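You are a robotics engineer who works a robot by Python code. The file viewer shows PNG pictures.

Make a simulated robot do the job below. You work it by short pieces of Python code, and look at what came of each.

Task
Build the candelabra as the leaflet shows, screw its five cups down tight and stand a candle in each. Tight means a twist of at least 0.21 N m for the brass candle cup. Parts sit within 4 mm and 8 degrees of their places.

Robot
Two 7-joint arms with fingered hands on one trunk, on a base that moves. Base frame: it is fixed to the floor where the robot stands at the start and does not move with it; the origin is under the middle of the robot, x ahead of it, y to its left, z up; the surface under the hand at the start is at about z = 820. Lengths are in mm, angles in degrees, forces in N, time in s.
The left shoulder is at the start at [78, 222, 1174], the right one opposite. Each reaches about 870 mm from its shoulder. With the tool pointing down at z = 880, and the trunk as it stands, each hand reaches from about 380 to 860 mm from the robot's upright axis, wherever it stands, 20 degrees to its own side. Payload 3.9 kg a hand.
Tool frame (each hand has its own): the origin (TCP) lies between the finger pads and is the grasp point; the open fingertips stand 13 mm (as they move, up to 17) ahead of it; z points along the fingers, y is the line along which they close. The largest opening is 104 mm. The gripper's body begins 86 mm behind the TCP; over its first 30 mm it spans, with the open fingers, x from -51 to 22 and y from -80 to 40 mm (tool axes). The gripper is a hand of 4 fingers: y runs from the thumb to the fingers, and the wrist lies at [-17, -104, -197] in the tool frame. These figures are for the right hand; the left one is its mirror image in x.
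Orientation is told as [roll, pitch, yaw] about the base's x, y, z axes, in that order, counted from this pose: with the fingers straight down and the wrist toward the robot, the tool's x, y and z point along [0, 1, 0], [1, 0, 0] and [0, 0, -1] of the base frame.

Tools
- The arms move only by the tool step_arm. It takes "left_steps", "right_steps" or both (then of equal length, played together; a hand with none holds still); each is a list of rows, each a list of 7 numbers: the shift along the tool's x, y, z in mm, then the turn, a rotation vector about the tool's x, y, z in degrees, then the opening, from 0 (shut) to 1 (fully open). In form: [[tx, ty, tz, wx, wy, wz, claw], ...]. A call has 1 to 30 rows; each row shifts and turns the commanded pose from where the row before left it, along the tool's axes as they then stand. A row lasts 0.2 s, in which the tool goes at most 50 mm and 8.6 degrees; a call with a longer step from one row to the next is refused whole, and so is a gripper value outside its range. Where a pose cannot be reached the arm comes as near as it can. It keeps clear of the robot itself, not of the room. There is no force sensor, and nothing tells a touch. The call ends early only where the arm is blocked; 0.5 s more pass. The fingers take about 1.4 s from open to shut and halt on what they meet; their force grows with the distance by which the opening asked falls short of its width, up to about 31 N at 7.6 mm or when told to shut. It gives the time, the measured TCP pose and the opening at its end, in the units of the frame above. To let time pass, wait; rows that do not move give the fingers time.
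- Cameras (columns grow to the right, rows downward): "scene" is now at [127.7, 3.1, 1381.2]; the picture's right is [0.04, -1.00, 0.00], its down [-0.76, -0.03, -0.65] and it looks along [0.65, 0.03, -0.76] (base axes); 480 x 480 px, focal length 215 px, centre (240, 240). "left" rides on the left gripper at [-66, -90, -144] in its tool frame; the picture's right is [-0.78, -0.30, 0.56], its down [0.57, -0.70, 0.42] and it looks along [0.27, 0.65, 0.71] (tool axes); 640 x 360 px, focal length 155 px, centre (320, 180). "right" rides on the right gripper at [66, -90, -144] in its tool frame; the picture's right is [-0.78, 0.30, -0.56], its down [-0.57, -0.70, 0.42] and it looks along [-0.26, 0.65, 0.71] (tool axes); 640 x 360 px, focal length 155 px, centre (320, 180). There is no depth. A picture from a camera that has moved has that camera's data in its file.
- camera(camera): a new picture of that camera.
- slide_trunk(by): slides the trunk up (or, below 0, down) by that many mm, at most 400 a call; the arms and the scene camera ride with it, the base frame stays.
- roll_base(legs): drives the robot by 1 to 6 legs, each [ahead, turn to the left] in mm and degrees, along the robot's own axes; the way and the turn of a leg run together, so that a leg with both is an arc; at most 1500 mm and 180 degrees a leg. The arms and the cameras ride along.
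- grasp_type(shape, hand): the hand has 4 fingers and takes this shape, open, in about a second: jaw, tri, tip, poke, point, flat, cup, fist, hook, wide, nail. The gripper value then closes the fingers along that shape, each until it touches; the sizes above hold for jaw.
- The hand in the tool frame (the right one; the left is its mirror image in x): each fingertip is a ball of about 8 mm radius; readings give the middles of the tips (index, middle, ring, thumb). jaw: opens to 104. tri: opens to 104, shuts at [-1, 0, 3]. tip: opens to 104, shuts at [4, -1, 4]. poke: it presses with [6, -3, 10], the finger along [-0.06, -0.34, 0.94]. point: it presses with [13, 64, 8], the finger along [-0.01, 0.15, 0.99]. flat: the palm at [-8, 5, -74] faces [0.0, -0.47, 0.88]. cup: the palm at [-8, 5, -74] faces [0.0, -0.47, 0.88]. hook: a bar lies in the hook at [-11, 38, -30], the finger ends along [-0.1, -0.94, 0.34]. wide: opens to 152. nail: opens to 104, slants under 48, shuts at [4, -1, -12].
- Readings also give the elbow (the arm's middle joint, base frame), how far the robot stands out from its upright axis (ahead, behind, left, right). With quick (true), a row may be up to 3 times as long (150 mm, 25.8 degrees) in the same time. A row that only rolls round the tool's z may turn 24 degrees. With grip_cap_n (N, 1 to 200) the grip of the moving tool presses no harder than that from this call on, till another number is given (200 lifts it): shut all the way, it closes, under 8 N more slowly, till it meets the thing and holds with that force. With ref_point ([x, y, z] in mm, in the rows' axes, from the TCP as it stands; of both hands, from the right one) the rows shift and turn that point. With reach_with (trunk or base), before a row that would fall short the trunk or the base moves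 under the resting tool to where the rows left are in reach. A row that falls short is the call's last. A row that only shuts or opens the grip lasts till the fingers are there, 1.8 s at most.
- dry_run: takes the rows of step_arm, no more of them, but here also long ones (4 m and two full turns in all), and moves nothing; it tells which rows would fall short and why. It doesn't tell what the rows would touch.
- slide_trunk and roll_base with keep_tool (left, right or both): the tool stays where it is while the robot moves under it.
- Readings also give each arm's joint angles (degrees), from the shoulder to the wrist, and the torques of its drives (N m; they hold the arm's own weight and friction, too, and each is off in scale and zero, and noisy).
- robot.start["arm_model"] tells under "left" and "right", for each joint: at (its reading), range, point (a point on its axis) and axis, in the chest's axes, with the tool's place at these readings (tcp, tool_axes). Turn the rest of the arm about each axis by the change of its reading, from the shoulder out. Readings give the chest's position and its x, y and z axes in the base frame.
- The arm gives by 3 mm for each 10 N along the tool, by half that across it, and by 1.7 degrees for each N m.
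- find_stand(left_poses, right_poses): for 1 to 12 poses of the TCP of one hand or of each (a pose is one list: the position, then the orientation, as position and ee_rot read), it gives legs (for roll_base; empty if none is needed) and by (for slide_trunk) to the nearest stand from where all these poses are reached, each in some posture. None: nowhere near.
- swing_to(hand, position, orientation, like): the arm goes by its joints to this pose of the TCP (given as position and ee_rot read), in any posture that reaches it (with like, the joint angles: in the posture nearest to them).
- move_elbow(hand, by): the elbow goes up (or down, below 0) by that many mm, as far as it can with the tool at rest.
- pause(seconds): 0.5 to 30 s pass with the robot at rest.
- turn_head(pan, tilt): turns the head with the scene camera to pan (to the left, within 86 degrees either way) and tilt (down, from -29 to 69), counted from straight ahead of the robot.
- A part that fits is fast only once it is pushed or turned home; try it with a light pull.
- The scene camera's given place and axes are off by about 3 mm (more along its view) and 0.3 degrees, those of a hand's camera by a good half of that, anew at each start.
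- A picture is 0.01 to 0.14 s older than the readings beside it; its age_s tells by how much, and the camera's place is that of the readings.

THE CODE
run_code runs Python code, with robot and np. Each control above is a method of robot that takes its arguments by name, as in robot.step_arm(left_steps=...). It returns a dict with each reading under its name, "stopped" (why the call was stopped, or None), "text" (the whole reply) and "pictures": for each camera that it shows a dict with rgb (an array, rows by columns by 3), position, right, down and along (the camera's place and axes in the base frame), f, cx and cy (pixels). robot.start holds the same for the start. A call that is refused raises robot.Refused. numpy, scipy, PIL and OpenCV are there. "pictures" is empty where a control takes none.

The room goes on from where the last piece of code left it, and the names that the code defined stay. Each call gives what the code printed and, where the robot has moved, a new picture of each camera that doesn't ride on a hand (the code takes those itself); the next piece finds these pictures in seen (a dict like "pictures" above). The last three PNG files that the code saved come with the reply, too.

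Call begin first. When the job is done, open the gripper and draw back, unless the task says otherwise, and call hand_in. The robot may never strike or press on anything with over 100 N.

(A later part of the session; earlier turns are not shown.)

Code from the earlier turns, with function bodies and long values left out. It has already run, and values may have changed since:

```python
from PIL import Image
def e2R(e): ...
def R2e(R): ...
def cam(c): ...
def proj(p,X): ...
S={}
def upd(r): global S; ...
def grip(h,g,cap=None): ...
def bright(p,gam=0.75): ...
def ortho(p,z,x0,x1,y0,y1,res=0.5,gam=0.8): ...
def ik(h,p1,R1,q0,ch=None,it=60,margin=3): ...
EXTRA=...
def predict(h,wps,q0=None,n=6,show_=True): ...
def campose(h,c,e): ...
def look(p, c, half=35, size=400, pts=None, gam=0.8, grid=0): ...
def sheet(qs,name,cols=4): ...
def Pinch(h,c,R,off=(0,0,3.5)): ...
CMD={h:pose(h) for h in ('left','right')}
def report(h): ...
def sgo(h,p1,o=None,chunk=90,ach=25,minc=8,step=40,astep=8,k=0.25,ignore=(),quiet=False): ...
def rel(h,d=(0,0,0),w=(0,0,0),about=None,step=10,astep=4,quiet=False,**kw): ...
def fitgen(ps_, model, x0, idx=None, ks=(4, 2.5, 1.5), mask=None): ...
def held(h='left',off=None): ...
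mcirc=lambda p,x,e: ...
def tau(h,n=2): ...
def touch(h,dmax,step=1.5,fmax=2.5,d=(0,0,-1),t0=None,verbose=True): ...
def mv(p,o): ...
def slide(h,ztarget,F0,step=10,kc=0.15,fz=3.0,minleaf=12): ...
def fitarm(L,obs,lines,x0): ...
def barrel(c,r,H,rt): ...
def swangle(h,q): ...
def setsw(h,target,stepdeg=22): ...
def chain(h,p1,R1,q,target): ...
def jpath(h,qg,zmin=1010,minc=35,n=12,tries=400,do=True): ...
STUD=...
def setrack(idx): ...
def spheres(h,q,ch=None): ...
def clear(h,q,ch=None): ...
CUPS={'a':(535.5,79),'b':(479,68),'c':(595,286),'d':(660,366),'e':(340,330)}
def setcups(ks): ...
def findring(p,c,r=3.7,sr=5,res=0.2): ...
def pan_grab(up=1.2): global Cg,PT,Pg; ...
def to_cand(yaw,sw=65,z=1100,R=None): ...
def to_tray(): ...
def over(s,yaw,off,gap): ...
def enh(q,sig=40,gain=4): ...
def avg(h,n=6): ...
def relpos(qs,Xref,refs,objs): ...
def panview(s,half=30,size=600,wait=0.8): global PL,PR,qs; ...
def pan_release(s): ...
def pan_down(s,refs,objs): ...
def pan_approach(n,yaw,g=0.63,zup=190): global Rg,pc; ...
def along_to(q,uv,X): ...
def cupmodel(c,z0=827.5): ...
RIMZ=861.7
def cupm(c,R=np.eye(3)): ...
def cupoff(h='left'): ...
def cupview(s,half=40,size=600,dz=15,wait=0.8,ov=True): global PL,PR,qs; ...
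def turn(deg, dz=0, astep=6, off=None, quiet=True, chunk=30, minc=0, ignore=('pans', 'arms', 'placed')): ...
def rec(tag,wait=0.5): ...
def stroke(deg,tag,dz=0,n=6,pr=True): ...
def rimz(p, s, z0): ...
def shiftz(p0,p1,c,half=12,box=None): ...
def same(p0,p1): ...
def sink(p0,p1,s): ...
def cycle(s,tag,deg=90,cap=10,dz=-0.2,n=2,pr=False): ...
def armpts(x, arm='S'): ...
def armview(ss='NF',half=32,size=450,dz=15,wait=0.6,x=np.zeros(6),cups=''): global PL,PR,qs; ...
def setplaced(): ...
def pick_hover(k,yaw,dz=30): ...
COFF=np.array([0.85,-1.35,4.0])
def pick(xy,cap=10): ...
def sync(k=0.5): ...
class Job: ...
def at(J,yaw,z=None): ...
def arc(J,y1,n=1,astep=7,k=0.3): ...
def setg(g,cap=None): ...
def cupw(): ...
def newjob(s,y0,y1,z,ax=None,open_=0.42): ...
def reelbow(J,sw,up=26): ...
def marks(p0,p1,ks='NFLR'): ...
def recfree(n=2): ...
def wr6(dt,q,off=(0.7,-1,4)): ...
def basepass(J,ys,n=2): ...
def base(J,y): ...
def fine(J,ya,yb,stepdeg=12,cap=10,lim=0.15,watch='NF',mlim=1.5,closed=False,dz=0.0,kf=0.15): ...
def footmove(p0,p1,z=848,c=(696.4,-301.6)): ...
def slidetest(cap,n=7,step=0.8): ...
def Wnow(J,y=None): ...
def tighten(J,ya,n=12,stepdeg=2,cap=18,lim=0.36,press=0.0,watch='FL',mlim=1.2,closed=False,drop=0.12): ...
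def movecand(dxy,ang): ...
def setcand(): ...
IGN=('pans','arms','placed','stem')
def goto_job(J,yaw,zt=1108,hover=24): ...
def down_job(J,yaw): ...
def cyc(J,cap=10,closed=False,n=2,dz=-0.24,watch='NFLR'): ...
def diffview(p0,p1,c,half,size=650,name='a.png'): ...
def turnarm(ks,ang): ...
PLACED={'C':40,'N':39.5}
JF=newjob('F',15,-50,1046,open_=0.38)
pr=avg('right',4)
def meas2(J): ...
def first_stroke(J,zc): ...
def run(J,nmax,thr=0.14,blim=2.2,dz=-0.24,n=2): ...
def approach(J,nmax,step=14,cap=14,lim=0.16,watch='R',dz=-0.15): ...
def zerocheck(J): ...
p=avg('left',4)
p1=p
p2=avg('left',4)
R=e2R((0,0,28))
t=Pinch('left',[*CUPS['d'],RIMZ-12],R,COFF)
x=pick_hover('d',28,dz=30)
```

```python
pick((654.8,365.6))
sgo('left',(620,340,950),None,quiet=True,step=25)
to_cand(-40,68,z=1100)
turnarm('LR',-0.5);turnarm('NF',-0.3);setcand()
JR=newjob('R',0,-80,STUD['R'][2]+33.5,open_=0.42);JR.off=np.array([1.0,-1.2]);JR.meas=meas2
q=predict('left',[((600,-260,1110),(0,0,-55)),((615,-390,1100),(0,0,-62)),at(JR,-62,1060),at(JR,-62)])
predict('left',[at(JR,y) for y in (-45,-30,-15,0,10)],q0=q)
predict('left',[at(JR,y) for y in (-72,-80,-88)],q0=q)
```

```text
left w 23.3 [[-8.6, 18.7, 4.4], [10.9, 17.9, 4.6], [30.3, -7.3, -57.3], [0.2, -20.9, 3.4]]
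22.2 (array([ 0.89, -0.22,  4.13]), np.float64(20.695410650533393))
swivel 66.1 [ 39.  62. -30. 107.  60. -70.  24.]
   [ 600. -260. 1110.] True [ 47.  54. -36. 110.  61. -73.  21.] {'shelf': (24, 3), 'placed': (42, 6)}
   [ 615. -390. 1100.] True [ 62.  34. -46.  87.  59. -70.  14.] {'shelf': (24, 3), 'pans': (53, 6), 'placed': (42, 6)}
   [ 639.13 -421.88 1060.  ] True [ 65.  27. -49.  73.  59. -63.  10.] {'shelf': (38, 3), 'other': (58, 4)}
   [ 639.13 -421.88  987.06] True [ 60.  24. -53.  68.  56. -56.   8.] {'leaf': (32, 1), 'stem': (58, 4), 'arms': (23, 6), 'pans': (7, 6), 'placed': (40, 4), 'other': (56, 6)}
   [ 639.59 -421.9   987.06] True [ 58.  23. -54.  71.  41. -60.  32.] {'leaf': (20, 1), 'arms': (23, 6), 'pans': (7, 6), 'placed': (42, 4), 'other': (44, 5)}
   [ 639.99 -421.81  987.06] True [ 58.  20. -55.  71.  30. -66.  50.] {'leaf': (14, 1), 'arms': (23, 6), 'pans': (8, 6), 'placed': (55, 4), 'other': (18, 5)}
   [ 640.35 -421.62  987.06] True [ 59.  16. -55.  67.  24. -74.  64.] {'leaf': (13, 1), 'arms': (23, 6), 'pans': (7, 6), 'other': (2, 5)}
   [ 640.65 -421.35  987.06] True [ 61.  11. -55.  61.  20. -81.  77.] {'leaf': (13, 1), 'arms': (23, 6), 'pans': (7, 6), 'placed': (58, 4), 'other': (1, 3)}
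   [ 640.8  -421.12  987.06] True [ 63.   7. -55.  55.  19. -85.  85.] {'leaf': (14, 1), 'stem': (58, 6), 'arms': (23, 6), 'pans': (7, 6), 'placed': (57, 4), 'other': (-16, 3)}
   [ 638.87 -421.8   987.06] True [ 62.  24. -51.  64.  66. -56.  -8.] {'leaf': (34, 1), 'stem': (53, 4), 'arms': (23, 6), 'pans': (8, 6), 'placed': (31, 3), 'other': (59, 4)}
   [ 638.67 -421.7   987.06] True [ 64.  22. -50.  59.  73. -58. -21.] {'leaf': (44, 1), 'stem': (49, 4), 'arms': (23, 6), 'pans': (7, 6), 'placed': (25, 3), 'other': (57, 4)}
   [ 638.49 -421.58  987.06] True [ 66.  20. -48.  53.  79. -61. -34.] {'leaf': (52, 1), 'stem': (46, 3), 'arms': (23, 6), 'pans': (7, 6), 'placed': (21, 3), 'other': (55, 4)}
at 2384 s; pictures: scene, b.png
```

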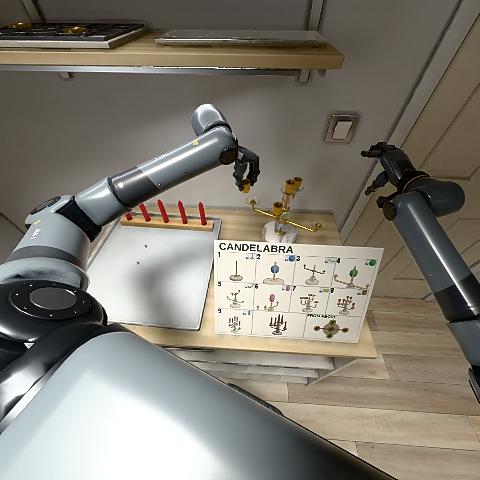

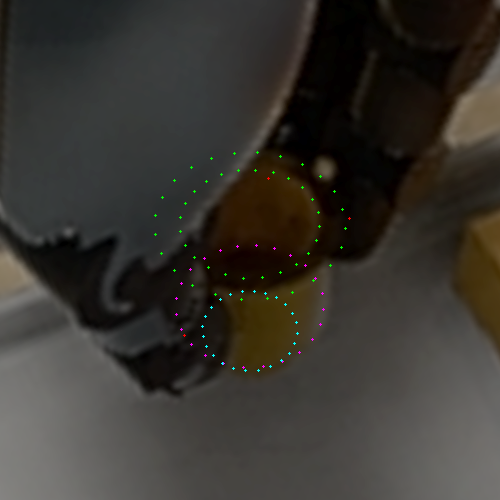

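```python
for c_,e_ in (((615,-615,1130),(0,-45,45)),((600,-620,1130),(0,-45,40))):
    print(campose('right',c_,e_)[0]);predict('right',[campose('right',(540,-570,1175),(0,-45,15)),campose('right',c_,e_)])
sgo('right',*campose('right',(540,-570,1175),(0,-45,15)),step=25,quiet=True);sgo('right',*campose('right',(600,-620,1130),(0,-45,42)),step=25)
upd(robot.pause(seconds=0.6));pr=avg('right',4);Image.fromarray(bright(pr,0.8)).resize((1280,720),Image.BICUBIC).save('a.png')
setsw('left',76)
q=predict('left',[((600,-260,1110),(0,0,-55)),((615,-390,1100),(0,0,-62)),at(JR,-62,1060),at(JR,-62)])
predict('left',[at(JR,y) for y in (-45,-30,-15,0,10)],q0=q)
predict('left',[at(JR,y) for y in (-72,-80,-88)],q0=q)
```

```text
[ 778.67 -544.67 1091.82]
   [ 716.91 -590.93 1136.82] True [ 61.  39. -41.  60. 105. -20. -41.] {}
   [ 778.67 -544.67 1091.82] False [ 77.  17.  11.  13.  98. -64. -84.] {}
[ 769.18 -564.2  1091.82]
   [ 716.91 -590.93 1136.82] True [ 61.  39. -41.  60. 105. -20. -41.] {}
   [ 769.18 -564.2  1091.82] False [ 69.   8.   6.  28.  86. -54. -75.] {}
HALT before [ 742.19 -574.5  1114.19] False {} [ 76.  19.   4.  15.  94. -52. -83.]
Traceback (most recent call last):
  File "code183", line 3, in <module>
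    sgo('right',*campose('right',(540,-570,1175),(0,-45,15)),step=25,quiet=True);sgo('right',*campose('right',(600,-620,1130),(0,-45,42)),step=25)
                                                                                 ~~~^^^^^^^^^^^^^^^^^^^^^^^^^^^^^^^^^^^^^^^^^^^^^^^^^^^^^^^^^^^^^^
  File "code32", line 28, in sgo
    if bad or not ok: print('HALT before',pn,ok,bad,q.round(0)); raise RuntimeError('halt')
                                                                 ^^^^^^^^^^^^^^^^^^^^^^^^^^
RuntimeError: halt
at 2385 s; pictures: scene
```

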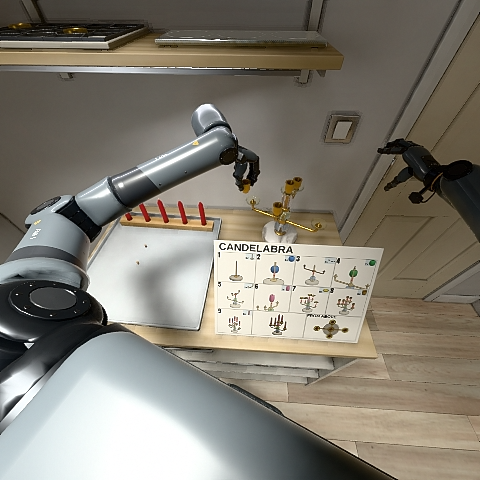

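```python
setsw('left',76)
qL=predict('left',[((600,-260,1110),(0,0,-55)),((615,-390,1100),(0,0,-62)),at(JR,-62,1060),at(JR,-62)])
QL=[qL]
for y in (-45,-30,-15,0): QL.append(predict('left',[at(JR,y)],q0=QL[-1]))
QL.append(predict('left',[at(JR,-72),at(JR,-85)],q0=qL))
BL=np.vstack([spheres('left',q) for q in QL])
q0=np.array(S['right_joint angles'],float);res=[]
for cx in (500,530,560):
  for cy in (-560,-590,-620):
    for cz in (1120,1150,1180):
      for pit in (-45,-30):
        for yw in (15,25,35):
            p,R=campose('right',(cx,cy,cz),(0,pit,yw));q,ok=ik('right',p,R,q0,margin=4)
            if not ok or q[3]<35: continue
            cl=clear('right',q);B=spheres('right',q);d=(np.linalg.norm(B[:,None,:3]-BL[None,:,:3],axis=-1)-B[:,None,3]-BL[None,:,3]).min()
            ax=dict(position=np.array([cx,cy,cz],float),right=R@np.array([-0.78,0.30,-0.56]),down=R@np.array([-0.57,-0.70,0.42]),along=R@np.array([-0.26,0.65,0.71]),f=155,cx=320,cy=180)
            uv=proj(ax,np.array([STUD['R']-[0,0,30],STUD['R']+[0,0,50],STUD['C'],STUD['F']]));mg=min(uv[:,0].min(),360-uv[:,1].max())
            res.append((round(min(d,min(v[0] for k,v in cl.items() if k!='other'))),round(mg),(cx,cy,cz),pit,yw,uv[0].round(),q.round()))
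res=[r for r in res if r[0]>25 and r[1]>15];res.sort(key=lambda r:np.linalg.norm(np.array(r[2])-STUD['R']))
for r in res[:12]: print(r)
```

```text
swivel 76.1 [ 45.  69. -39. 108.  65. -64.  28.]
   [ 600. -260. 1110.] True [ 52.  60. -43. 111.  65. -67.  23.] {'shelf': (23, 3), 'placed': (42, 6)}
   [ 615. -390. 1100.] True [ 66.  38. -52.  87.  64. -65.  17.] {'shelf': (24, 3), 'pans': (53, 6), 'placed': (42, 6)}
   [ 639.13 -421.88 1060.  ] True [ 68.  30. -55.  73.  63. -60.  12.] {'shelf': (37, 3)}
   [ 639.13 -421.88  987.06] True [ 63.  27. -59.  69.  60. -53.  10.] {'leaf': (45, 1), 'stem': (58, 4), 'arms': (23, 6), 'pans': (7, 6), 'placed': (40, 4)}
   [ 639.59 -421.9   987.06] True [ 62.  26. -60.  72.  45. -57.  35.] {'leaf': (32, 1), 'arms': (23, 6), 'pans': (7, 6), 'placed': (42, 4)}
   [ 639.99 -421.81  987.06] True [ 61.  23. -61.  71.  35. -64.  53.] {'leaf': (25, 1), 'arms': (23, 6), 'pans': (8, 6), 'placed': (55, 4)}
   [ 640.35 -421.62  987.06] True [ 62.  19. -61.  68.  29. -72.  68.] {'leaf': (21, 1), 'arms': (23, 6), 'pans': (7, 6)}
   [ 640.65 -421.35  987.06] True [ 64.  14. -61.  62.  25. -80.  81.] {'leaf': (19, 1), 'arms': (23, 6), 'pans': (7, 6), 'placed': (58, 4), 'other': (41, 5)}
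   [ 638.87 -421.8   987.06] True [ 65.  26. -57.  64.  70. -53.  -6.] {'leaf': (46, 1), 'stem': (53, 4), 'arms': (23, 6), 'pans': (8, 6), 'placed': (31, 3)}
   [ 638.56 -421.63  987.06] True [ 67.  23. -54.  55.  82. -57. -29.] {'leaf': (56, 1), 'stem': (47, 3), 'arms': (23, 6), 'pans': (7, 6), 'placed': (23, 3)}
(30, 17, (530, -560, 1120), -45, 15, array([ 17., 268.]), array([ 55.,  36., -37.,  60., 105., -19., -48.]))
(31, 86, (530, -560, 1120), -45, 25, array([ 86., 267.]), array([ 57.,  29., -27.,  50., 111., -35., -65.]))
(33, 89, (530, -560, 1120), -45, 35, array([133., 271.]), array([ 62.,  24., -20.,  38., 113., -49., -76.]))
(29, 115, (530, -560, 1120), -30, 15, array([115., 203.]), array([ 62.,  40., -55.,  59.,  95., -22., -26.]))
(30, 153, (530, -560, 1120), -30, 25, array([157., 207.]), array([ 62.,  33., -43.,  49., 105., -36., -49.]))
(32, 146, (530, -560, 1120), -30, 35, array([189., 214.]), array([ 66.,  26., -36.,  37., 109., -48., -65.]))
(45, 80, (500, -560, 1120), -45, 15, array([ 80., 249.]), array([ 51.,  44., -43.,  72., 101., -13., -37.]))
(46, 106, (500, -560, 1120), -45, 25, array([131., 254.]), array([ 50.,  37., -31.,  65., 111., -30., -58.]))
(36, 99, (500, -560, 1120), -45, 35, array([169., 261.]), array([ 53.,  31., -25.,  57., 114., -44., -68.]))
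(44, 151, (500, -560, 1120), -30, 15, array([151., 193.]), array([ 58.,  48., -59.,  71.,  88., -18., -14.]))
(45, 159, (500, -560, 1120), -30, 25, array([186., 201.]), array([ 57.,  41., -46.,  64., 102., -31., -40.]))
(60, 69, (530, -590, 1120), -45, 25, array([ 69., 245.]), array([ 61.,  28., -22.,  39., 113., -41., -73.]))
at 2386 s; pictures: scene
```

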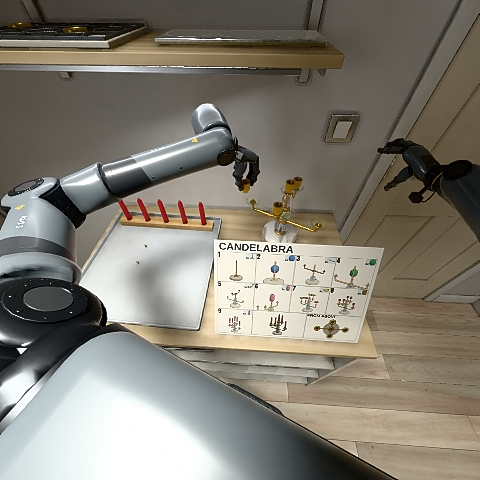

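```python
sgo('right',*campose('right',(520,-565,1118),(0,-38,20)),step=25)
BOFF=np.array([0.8,-1.0,26.5]);R=e2R((0,0,-70));t=Pinch('left',STUD['R']+[0,0,13.5+12],R,BOFF)
sgo('left',(600,-260,1108),(0,0,-55),quiet=True,step=30);sgo('left',(615,-390,1100),(0,0,-65),quiet=True,step=30)
sgo('left',[t[0],t[1],1060],R,quiet=True,step=25);sgo('left',t+[0,0,12],R,step=18,k=0.4,quiet=True);sgo('left',t,R,step=6,k=0.4)
cupview('R');print(cupoff(),held(off=BOFF))
```

```text
right cmd [ 692.77 -572.31 1060.3 ] [  0.12 -38.08  19.93] cmd-meas [-0.73 -0.41 -1.1 ] [-0.35  0.11 -0.01] w 103.0 q [ 56.  38. -41.  59. 106. -26. -47.] {}
left cmd [ 638.58 -421.26 1005.21] [  0.04   0.   -70.  ] cmd-meas [ 0.68 -0.46  0.51] [-0.02  0.06  0.  ] w 22.0 q [ 64.  27. -55.  67.  67. -55.  -2.] {'arms': (39, 6), 'pans': (25, 6)}
(array([1.12, 0.19, 4.03]), np.float64(20.232427993570113)) [ 638.55 -419.57  978.6 ]
at 2397 s; pictures: scene, a.png
```

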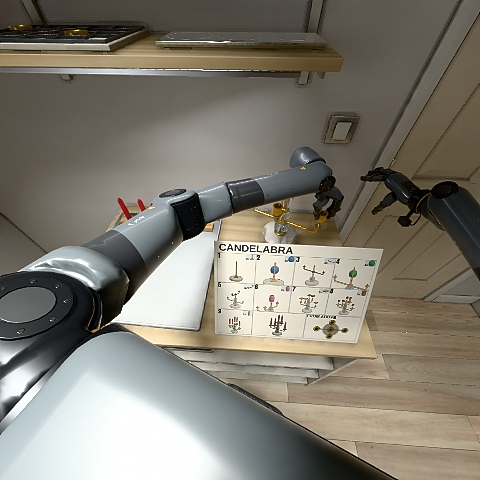

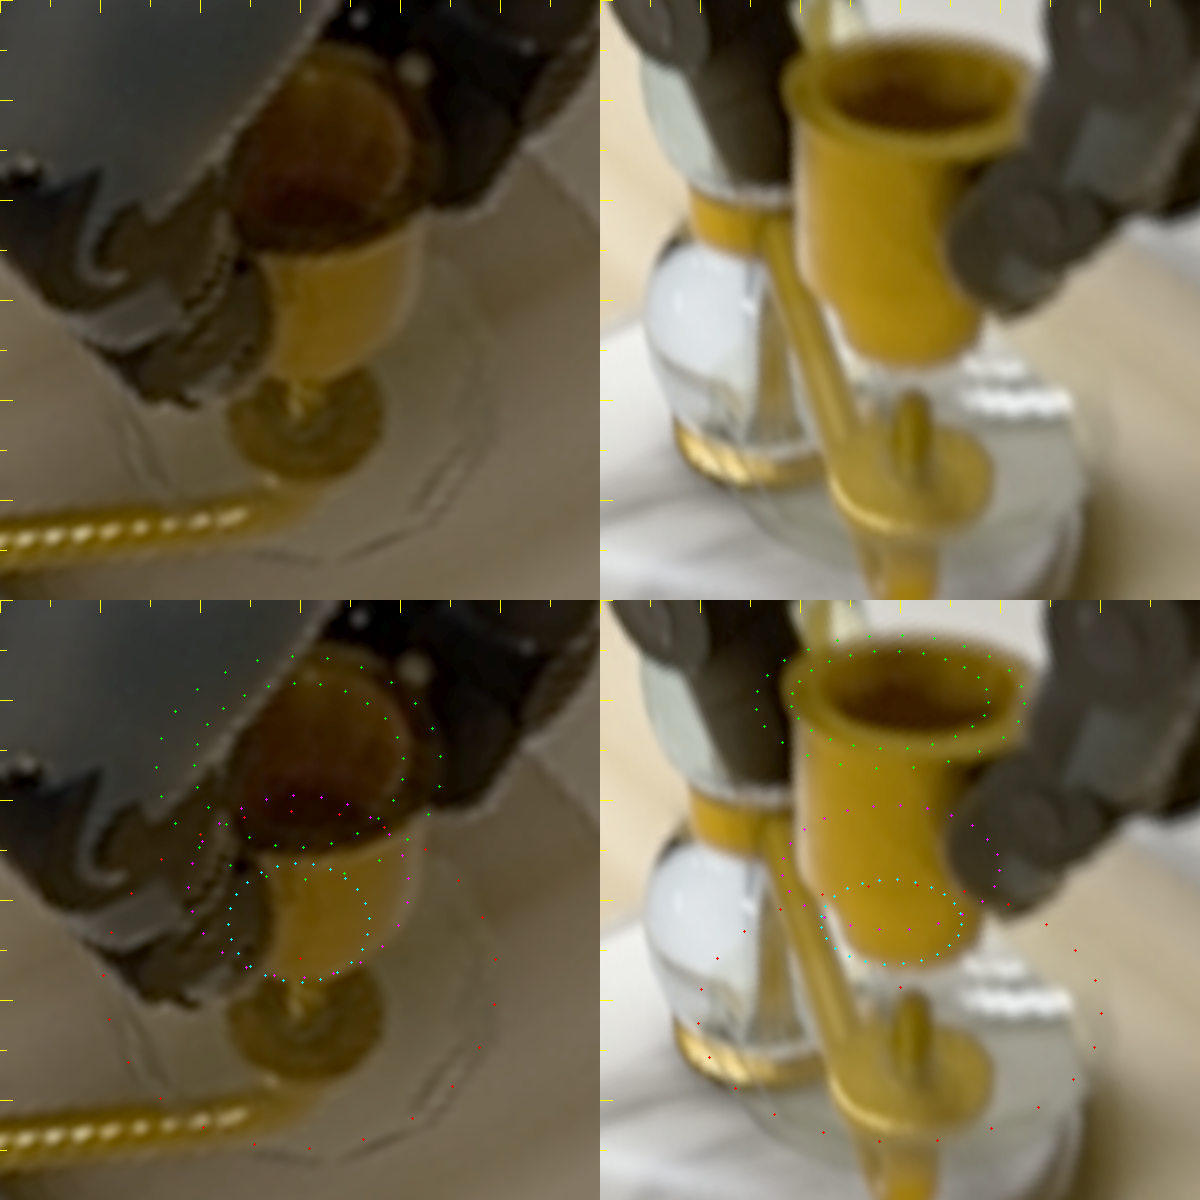

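```python
rel('left',(0.3,0.4,-8.5),step=4)
print('tip z',STUD['R'][2]+13.5+BOFF[2])
hit,t0=touch('left',12,step=1.0,fmax=1.5)
print(hit,S['left_fingertips'],held(off=BOFF),cupw());cupview('R',dz=8)
```

```text
left cmd [ 638.88 -420.86  996.71] [  0.04   0.   -70.  ] cmd-meas [-0.02  1.64 -0.99] [-0.05  0.15 -0.  ] w 22.0 q [ 64.  26. -56.  66.  67. -54.  -3.] {'arms': (32, 6), 'pans': (17, 6), 'placed': (37, 4)}
tip z 993.5567509983398
  z 995.7 995.9 F [-0.14  0.34  0.21]
  z 994.7 996.5 F [0.03 0.2  0.03]
  z 993.7 993.8 F [0.15 0.03 0.01]
  z 992.7 993.4 F [0.   0.33 0.11]
  z 991.7 992.1 F [ 0.12  0.03 -0.14]
  z 990.7 991.1 F [-0.02  0.04 -0.08]
  z 989.7 990.8 F [-0.15  0.47  0.49]
  z 988.7 988.9 F [ 0.26 -0.1  -0.04]
  z 987.7 987.9 F [-0.66 -0.49 -2.15]
  z 986.7 987.8 F [-0.69 -1.49  0.97]
  z 985.7 987.5 F [-0.79 -0.21  3.47]
True [[-7.9, 18.4, 3.5], [11.2, 16.4, 3.9], [29.9, -4.2, -64.1], [-0.2, -20.0, 3.7]] [ 638.9  -420.96  961.  ] (array([ 638.24, -422.23]), array([-0.17, -0.02]), np.float64(19.97715836643043))
at 2417 s; pictures: scene, a.png
```

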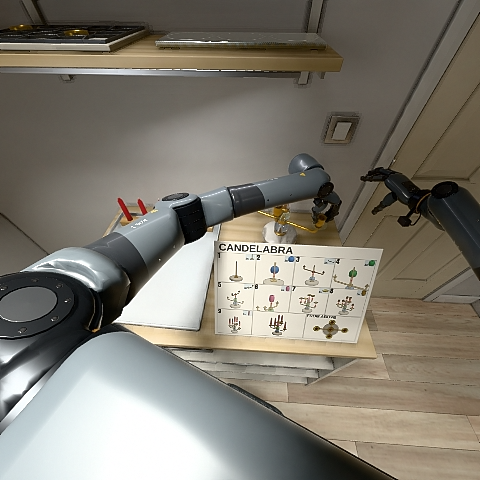

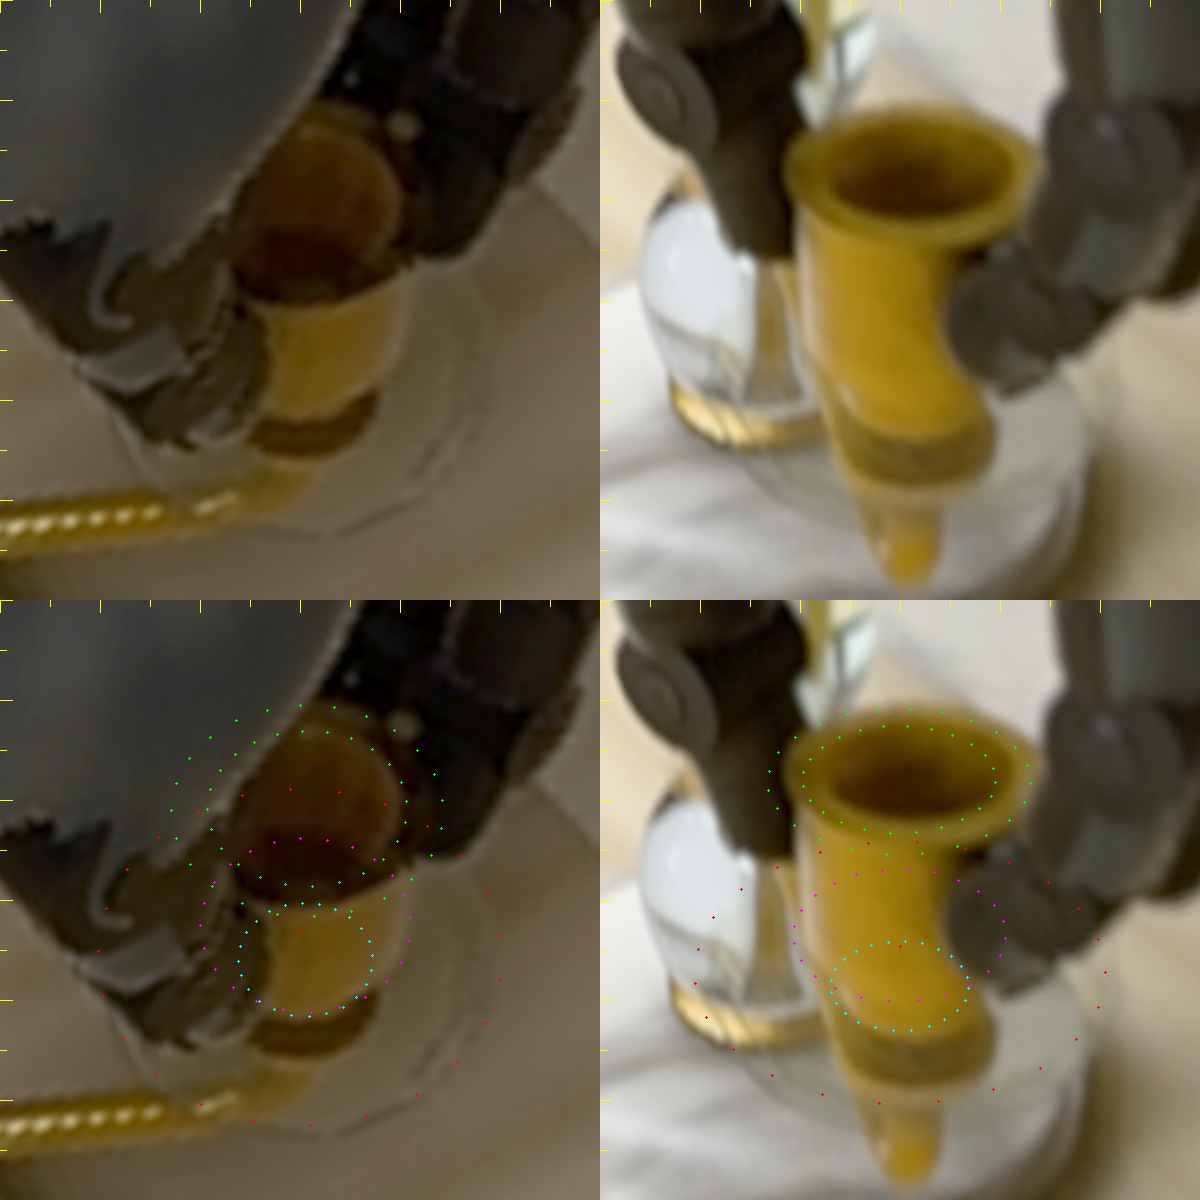

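```python
JR.ax=np.array([638.9,-421.2]);JR.y0=-8;JR.y1=-85;JR.zb=-20
first_stroke(JR,987.5)
basepass(JR,[-85,-70,-55,-40,-24,-8],n=2);JR.pics.append(avg('right',5));report('left')
run(JR,5,dz=-0.21,n=1,thr=0.2)
sheet([look(same(JR.pics[0],p),STUD['R']+[10,30,20],90,600,gam=0.7) for p in (JR.pics[0],JR.pics[-1])],'a.png',2)
```

```text
(array([ 639.72, -421.36]), array([ 1.35, -0.17]), np.float64(20.79891225289256))
(array([ 640.56, -420.91]), array([ 2.21, -0.38]), np.float64(20.60128790467765))
left cmd [ 639.78 -422.16  986.97] [ 0.06  0.03 -8.  ] cmd-meas [ 0.38 -0.26  0.67] [-0.22  0.16  0.3 ] w 43.6 q [ 63.  16. -61.  65.  27. -75.  74.] {'leaf': (20, 1), 'arms': (29, 6), 'pans': (9, 6)}
R 2 Mz [(-0.04, 0.14)] F [[-0.6, -1.2, -0.5]] ax [ 639.9 -421.1] off [[2.6, -1.2], [2.6, -1.2]] sw 66 {'cup': (-0.35, 0.18), 'base': (-0.39, -0.1), 'C': (-0.67, -1.15)}
R 3 Mz [(-0.09, 0.03)] F [[-1.8, -0.5, -0.7]] ax [ 639.3 -420.8] off [[1.5, -0.1], [1.1, -0.7]] sw 68 {'cup': (-0.75, 0.37), 'base': (-0.8, -0.1), 'C': (-1.05, -0.55)}
R 4 Mz [(-0.08, 0.03)] F [[1.1, -0.1, 2.3]] ax [ 639.8 -420.7] off [[1.8, 0.3], [1.9, -0.2]] sw 72 {'cup': (-0.35, 0.54), 'base': (-0.34, -0.12), 'C': (-0.16, -0.75)}
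R 5 Mz [(-0.07, -0.04)] F [[-1.9, -2.5, -0.3]] ax [ 639.3 -420.8] off [[-0.1, -0.3], [1.2, -0.6]] sw 73 {'cup': (-0.24, 0.92), 'base': (-0.43, 0.03), 'C': (-0.26, -0.59)}
R 6 Mz [(-0.13, 0.01)] F [[0.5, -0.0, -0.2]] ax [ 639.6 -420.2] off [[2.8, -2.1], [2.6, -2.0]] sw 76 {'cup': (-0.59, 1.13), 'base': (-0.84, -0.01), 'C': (0.41, 1.87)}
at 2487 s; pictures: scene, a.png
```

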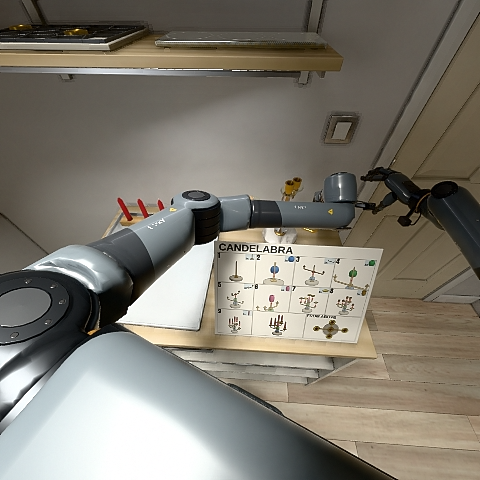

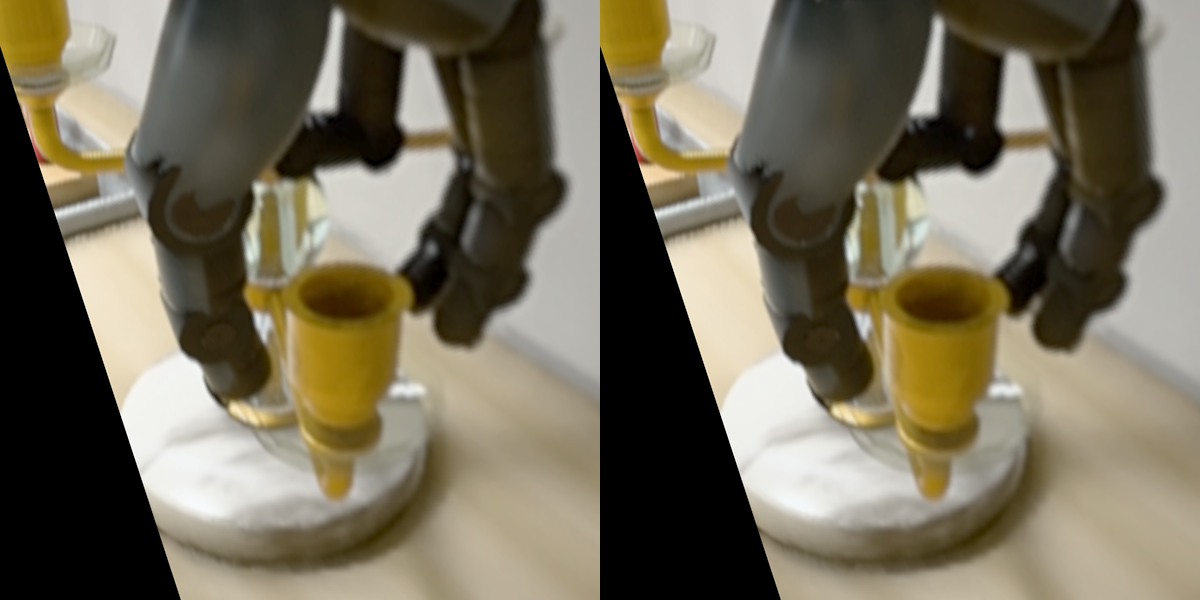

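```python
JR.ax=np.array([639.3,-420.8]);JR.off=np.array([1.0,-0.9])
r=run(JR,5,dz=-0.21,n=1,thr=0.2);report('left')
if not r:
    reelbow(JR,68,up=30);basepass(JR,[-30,-55,-85,-70,-42,-8],n=2)
    r=run(JR,6,dz=-0.21,n=1,thr=0.17)
sheet([look(same(JR.pics[0],p),STUD['R']+[10,30,20],90,600,gam=0.7) for p in (JR.pics[0],JR.pics[-1])],'a.png',2)
```

```text
R 7 Mz [(-0.09, 0.03)] F [[1.3, 1.1, 0.7]] ax [ 639.2 -421.8] off [[0.6, -0.3], [0.7, -0.3]] sw 78 {'cup': (-0.29, 1.33), 'base': (-0.44, 0.05), 'C': (0.79, 1.05)}
R 8 Mz [(-0.13, 0.06)] F [[-0.3, 1.6, 1.9]] ax [ 639.5 -421.7] off [[0.0, -1.2], [0.0, -0.9]] sw 80 {'cup': (-0.93, 1.52), 'base': (-1.12, 0.04), 'C': (-2.61, 0.52)}
R 9 Mz [(0.03, -0.05)] F [[1.4, 3.2, 2.2]] ax [ 638.8 -420.6] off [[1.1, -1.8], [1.0, -0.5]] sw 82 {'cup': (-1.46, 1.77), 'base': (-1.5, 0.08), 'C': (-1.66, 0.82)}
R 10 Mz [(-0.07, 0.01)] F [[1.0, 3.1, 2.1]] ax [ 638.6 -421. ] off [[0.5, -1.0], [0.6, -0.9]] sw 85 {'cup': (-1.41, 2.22), 'base': (-1.43, 0.42), 'C': (-0.02, 2.18)}
R 11 Mz [(0.01, -0.01)] F [[2.0, 3.9, 1.3]] ax [ 638.1 -420.7] off [[0.1, -2.7], [0.2, -1.7]] sw 88 {'cup': (-1.62, 2.29), 'base': (-1.61, 0.28), 'C': (-2.07, 1.86)}
left cmd [ 639.63 -421.43  984.76] [-0.12  0.08 -7.96] cmd-meas [ 0.63 -1.03  0.66] [ 0.06 -0.13  0.04] w 43.4 q [ 77.  25. -86.  70.  47. -66.  88.] {'leaf': (35, 2), 'arms': (28, 6), 'pans': (8, 6)}
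swivel 65.5 [ 68.  21. -66.  69.  34. -77.  77.]
left cmd [ 639.73 -422.26  985.4 ] [ 0.05  0.05 -7.95] cmd-meas [ 0.33  0.34 -0.2 ] [-0.06 -0.04 -0.05] w 43.4 q [ 66.  19. -67.  67.  32. -74.  78.] {'leaf': (24, 1), 'arms': (29, 6), 'pans': (9, 6)}
R 12 Mz [(-0.15, -0.04)] F [[0.5, 2.2, -0.5]] ax [ 637.6 -420.6] off [[-0.7, -4.1], [1.3, -2.5]] sw 73 {'cup': (-2.2, 2.69), 'base': (-2.32, 0.49), 'C': (-0.01, 2.27)}
base moved
at 2561 s; pictures: scene, a.png
```

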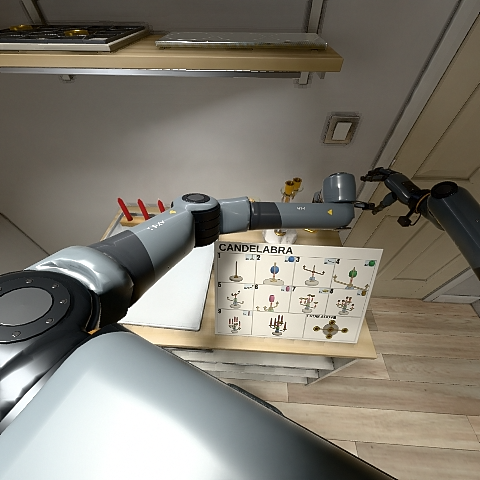

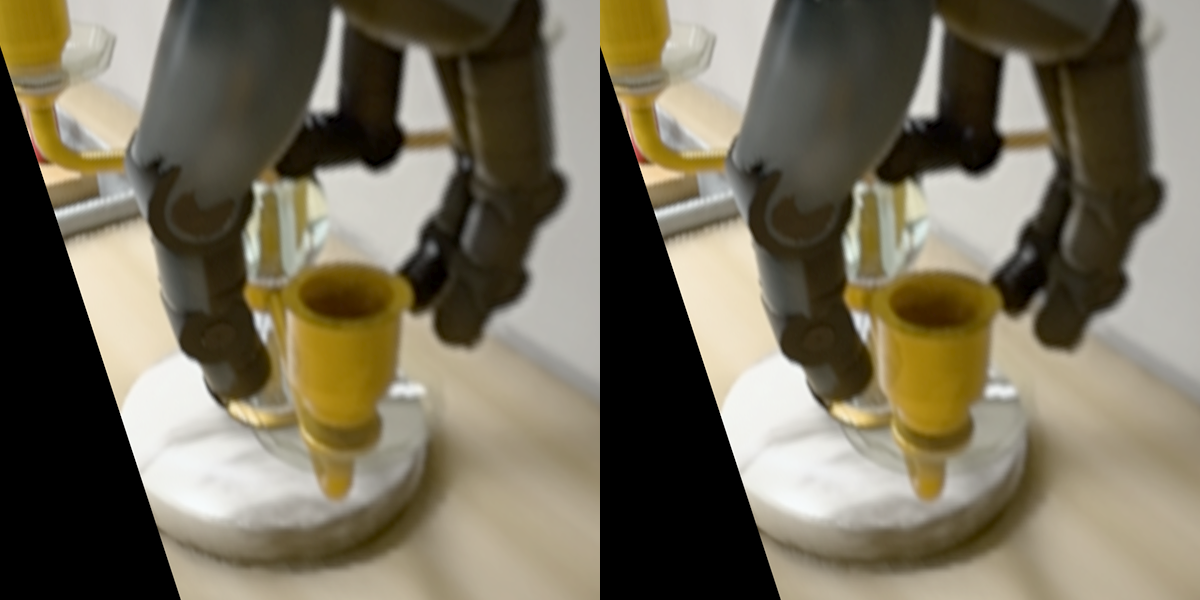

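```python
JR.ax=np.array([640.2,-421.3])
r=run(JR,6,dz=-0.21,n=1,thr=0.17,blim=3.2)
sheet([look(same(JR.pics[0],p),STUD['R']+[10,30,20],90,600,gam=0.7) for p in (JR.pics[0],JR.pics[-1])],'a.png',2)
```

```text
R 13 Mz [(-0.1, -0.0)] F [[2.4, 2.0, 0.3]] ax [ 637.  -420.5] off [[0.0, -2.8], [-0.5, -2.6]] sw 76 {'cup': (-1.94, 2.79), 'base': (-2.22, 0.31), 'C': (0.73, 3.66)}
R 14 Mz [(-0.15, -0.04)] F [[2.7, 1.9, 2.0]] ax [ 639.  -421.5] off [[0.8, -3.9], [2.1, -3.7]] sw 79 {'cup': (-1.68, 2.93), 'base': (-1.85, 0.21), 'C': (0.08, 3.67)}
R 15 Mz [(0.02, -0.01)] F [[2.8, 1.4, -1.4]] ax [ 638.  -420.9] off [[1.6, -2.7], [1.6, -2.8]] sw 82 {'cup': (-1.18, 3.1), 'base': (-1.38, 0.2), 'C': (0.44, 4.56)}
R 16 Mz [(-0.19, -0.08)] F [[3.2, 2.2, 2.1]] ax [ 639.6 -419.5] off [[2.7, -2.4], [1.9, -2.3]] sw 83 {'cup': (-1.14, 3.23), 'base': (-1.23, 0.17), 'C': (0.71, 4.71)}
R 17 Mz [(0.01, -0.06)] F [[2.4, 2.5, 0.3]] ax [ 639.8 -420.7] off [[0.3, -1.7], [0.6, -1.8]] sw 85 {'cup': (-1.09, 3.47), 'base': (-1.14, 0.25), 'C': (0.04, 4.32)}
R 18 Mz [(-0.16, -0.01)] F [[1.1, 3.1, -0.1]] ax [ 638.2 -420.3] off [[0.6, -2.7], [0.1, -2.5]] sw 88 {'cup': (-1.42, 3.66), 'base': (-1.53, 0.21), 'C': (0.66, 5.23)}
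at 2621 s; pictures: scene, a.png
```

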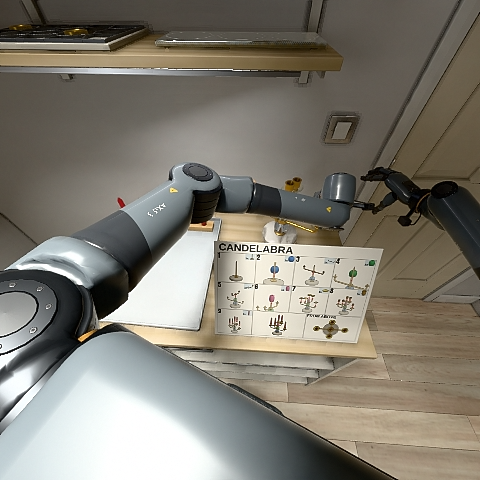

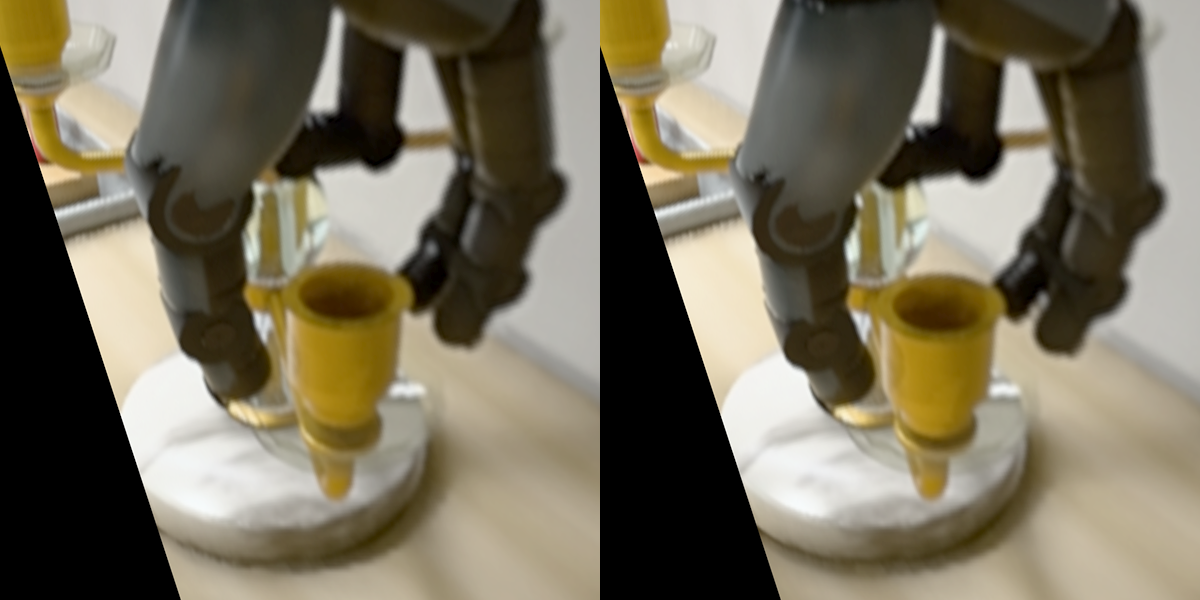

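```python
JR.ax=np.array([639.2,-420.6]);JR.off=np.array([1.3,-1.3]);JR.z=983.8
reelbow(JR,66,up=30);basepass(JR,[-25,-45,-65,-85,-72,-55,-35,-8],n=3)
def marks(p0,p1,ks='NFLR'):
    p1=same(p0,p1);out={}
    for s in ks:
        try: out[s]=shiftz(p0,p1,STUD[s]+[1.5,-0.5,-8 if s not in MZ else MZ[s]],16 if s not in MZ else 10)[:2]
        except Exception: out[s]=None
    return out
MZ={'R':-22}
approach(JR,3,step=15,watch='RN',dz=-0.2,lim=0.15)
```

```text
swivel 64.7 [ 67.  20. -65.  69.  33. -77.  77.]
left cmd [ 640.95 -422.48  983.9 ] [-0.05  0.05 -8.  ] cmd-meas [-0.65  0.42 -0.1 ] [ 0.04 -0.06 -0.  ] w 44.2 q [ 65.  19. -66.  66.  31. -74.  77.] {'leaf': (23, 1), 'arms': (26, 6), 'pans': (7, 6)}
-23 F [0.9, 0.1, -0.4] Mz -0.01 [[-8.0, 15.6], [10.3, 15.0], [-0.2, -23.1]] {'R': (0.15, -0.07), 'N': (0.05, 0.08)}
-39 F [1.1, -0.1, -0.9] Mz -0.02 [[-8.0, 15.6], [10.3, 15.0], [-0.2, -23.1]] {'R': (0.42, 0.05), 'N': (0.06, 0.17)}
-54 F [1.6, -0.5, -0.8] Mz 0.03 [[-8.0, 15.6], [10.7, 15.2], [-0.2, -23.1]] {'R': (0.39, -0.01), 'N': (0.06, 0.17)}
-70 F [1.2, 0.1, -1.2] Mz -0.06 [[-8.0, 15.6], [11.3, 14.0], [0.1, -21.8]] {'R': (0.65, -0.26), 'N': (0.1, 0.36)}
-85 F [-0.3, 0.6, -0.3] Mz -0.09 [[-8.0, 15.6], [11.3, 14.0], [-0.6, -21.5]] {'R': (0.36, -0.81), 'N': (0.03, 0.1)}
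--
-23 F [1.8, 1.6, -0.9] Mz -0.07 [[-7.8, 16.2], [10.6, 15.9], [-0.1, -22.8]] {'R': (-0.25, -0.37), 'N': (0.05, 0.06)}
-39 F [1.3, 0.2, -0.8] Mz -0.13 [[-7.8, 16.2], [10.6, 15.9], [0.9, -23.2]] {'R': (-0.08, 0.24), 'N': (0.11, 0.24)}
-54 F [1.6, -0.2, -0.1] Mz -0.2 [[-7.8, 16.2], [10.6, 15.9], [0.3, -23.0]] {'R': (-0.0, 0.16), 'N': (0.12, 0.31)}
stop
at 2673 s; pictures: scene
```

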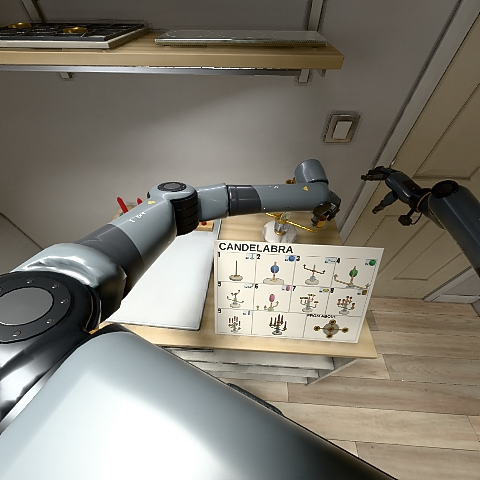

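```python
JR.off=np.array([3.3,-1.3]);JR.z=983.8
o=tighten(JR,-32,n=13,stepdeg=4,cap=27,press=1.0,lim=0.33,drop=0.13,watch='RN',mlim=3.0)
```

```text
start [3.21, 0.08, -0.56, -0.04, 0.11, -0.07] [ 640.  -419.9] [ 4.  -0.4]
-36 Ftool [2.0, 3.1, 0.8] Mz -0.18 -0.07 [[-7.9, 15.8], [11.3, 18.3], [-1.3, -19.7]] {'R': (0.5, -0.05), 'N': (0.01, 0.14)}
-40 Ftool [2.1, 2.9, 0.7] Mz -0.23 -0.14 [[-7.9, 15.8], [11.3, 18.3], [-1.3, -19.7]] {'R': (0.66, -0.19), 'N': (0.02, 0.15)}
-44 Ftool [3.6, 1.4, 0.3] Mz -0.3 -0.22 [[-8.6, 14.7], [11.3, 18.3], [0.2, -20.1]] {'R': (0.5, -0.48), 'N': (-0.01, 0.01)}
-48 Ftool [3.3, 1.1, 0.1] Mz -0.23 -0.2 [[-8.6, 14.7], [11.3, 18.3], [0.2, -20.1]] {'R': (0.65, -0.44), 'N': (-0.01, 0.04)}
-52 Ftool [2.9, 1.0, -0.5] Mz -0.31 -0.21 [[-8.6, 14.7], [11.3, 18.3], [0.2, -20.1]] {'R': (0.67, -0.53), 'N': (-0.02, 0.01)}
-56 Ftool [3.9, 1.6, 0.0] Mz -0.35 -0.26 [[-8.6, 14.7], [11.3, 18.3], [0.2, -20.1]] {'R': (1.24, -0.67), 'N': (0.06, 0.32)}
-60 Ftool [3.1, 0.5, -0.3] Mz -0.33 -0.2 [[-8.6, 14.7], [11.3, 18.3], [0.2, -20.1]] {'R': (0.99, -0.76), 'N': (0.01, 0.07)}
-64 Ftool [3.3, 0.3, -0.2] Mz -0.35 -0.23 [[-8.6, 14.7], [10.9, 18.3], [0.2, -20.1]] {'R': (1.05, -0.82), 'N': (0.01, 0.14)}
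-68 Ftool [4.6, 0.4, 0.0] Mz -0.3 -0.29 [[-8.6, 14.7], [10.9, 18.3], [0.2, -20.1]] {'R': (1.56, -1.17), 'N': (0.06, 0.39)}
-72 Ftool [3.8, -0.0, -0.5] Mz -0.33 -0.3 [[-8.6, 14.7], [10.9, 18.3], [0.2, -20.1]] {'R': (1.63, -1.31), 'N': (0.04, 0.33)}
-76 Ftool [3.6, 1.1, -0.8] Mz -0.34 -0.3 [[-8.6, 14.7], [10.9, 18.3], [0.2, -20.1]] {'R': (2.06, -1.43), 'N': (0.07, 0.5)}
-80 Ftool [3.5, 0.8, -0.7] Mz -0.37 -0.35 [[-8.9, 14.7], [10.9, 18.3], [0.2, -20.1]] {'R': (2.47, -2.03), 'N': (0.08, 0.56)}
reached
at 2699 s; pictures: scene
```

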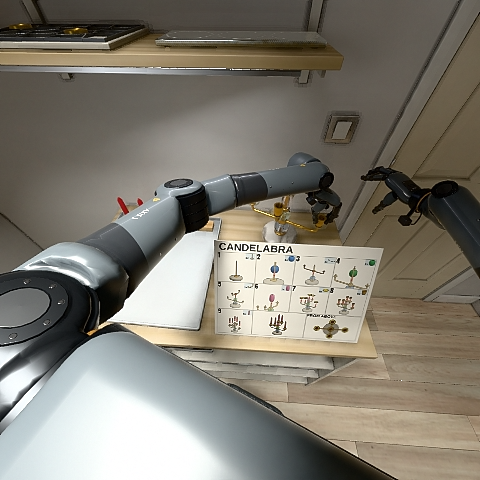

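```python
zerocheck(JR)
JR.off=np.array([1.3,-1.0]);JR.ax=np.array([640.6,-420.8]);arc(JR,-60,2,k=0.4)
p,R=CMD['left'];sgo('left',[p[0],p[1],1015],R,step=10,minc=0,quiet=True,ignore=IGN)
PLACED['R']=39.5;setcand()
sgo('left',(620,-395,1100),(0,0,-62),quiet=True,step=25);sgo('left',(600,-260,1108),(0,0,-55),quiet=True,step=30)
upd(robot.pause(seconds=0.6));pn=avg('right',6);print(marks(JR.pics[0],pn,'RN'))
diffview(JR.pics[0],pn,STUD['R']+[25,50,20],120,name='b.png')
Image.fromarray(bright(pn,0.8)).resize((1280,720),Image.BICUBIC).save('a.png')
```

```text
loaded-open [3.27, -0.36, 0.25, 0.01, -0.0, -0.29] open-base [0.14, 0.36, 0.43, -0.05, 0.06, -0.06]
{'R': (1.08, -0.59), 'N': (0.05, 0.57)}
at 2711 s; pictures: scene, b.png, a.png
```

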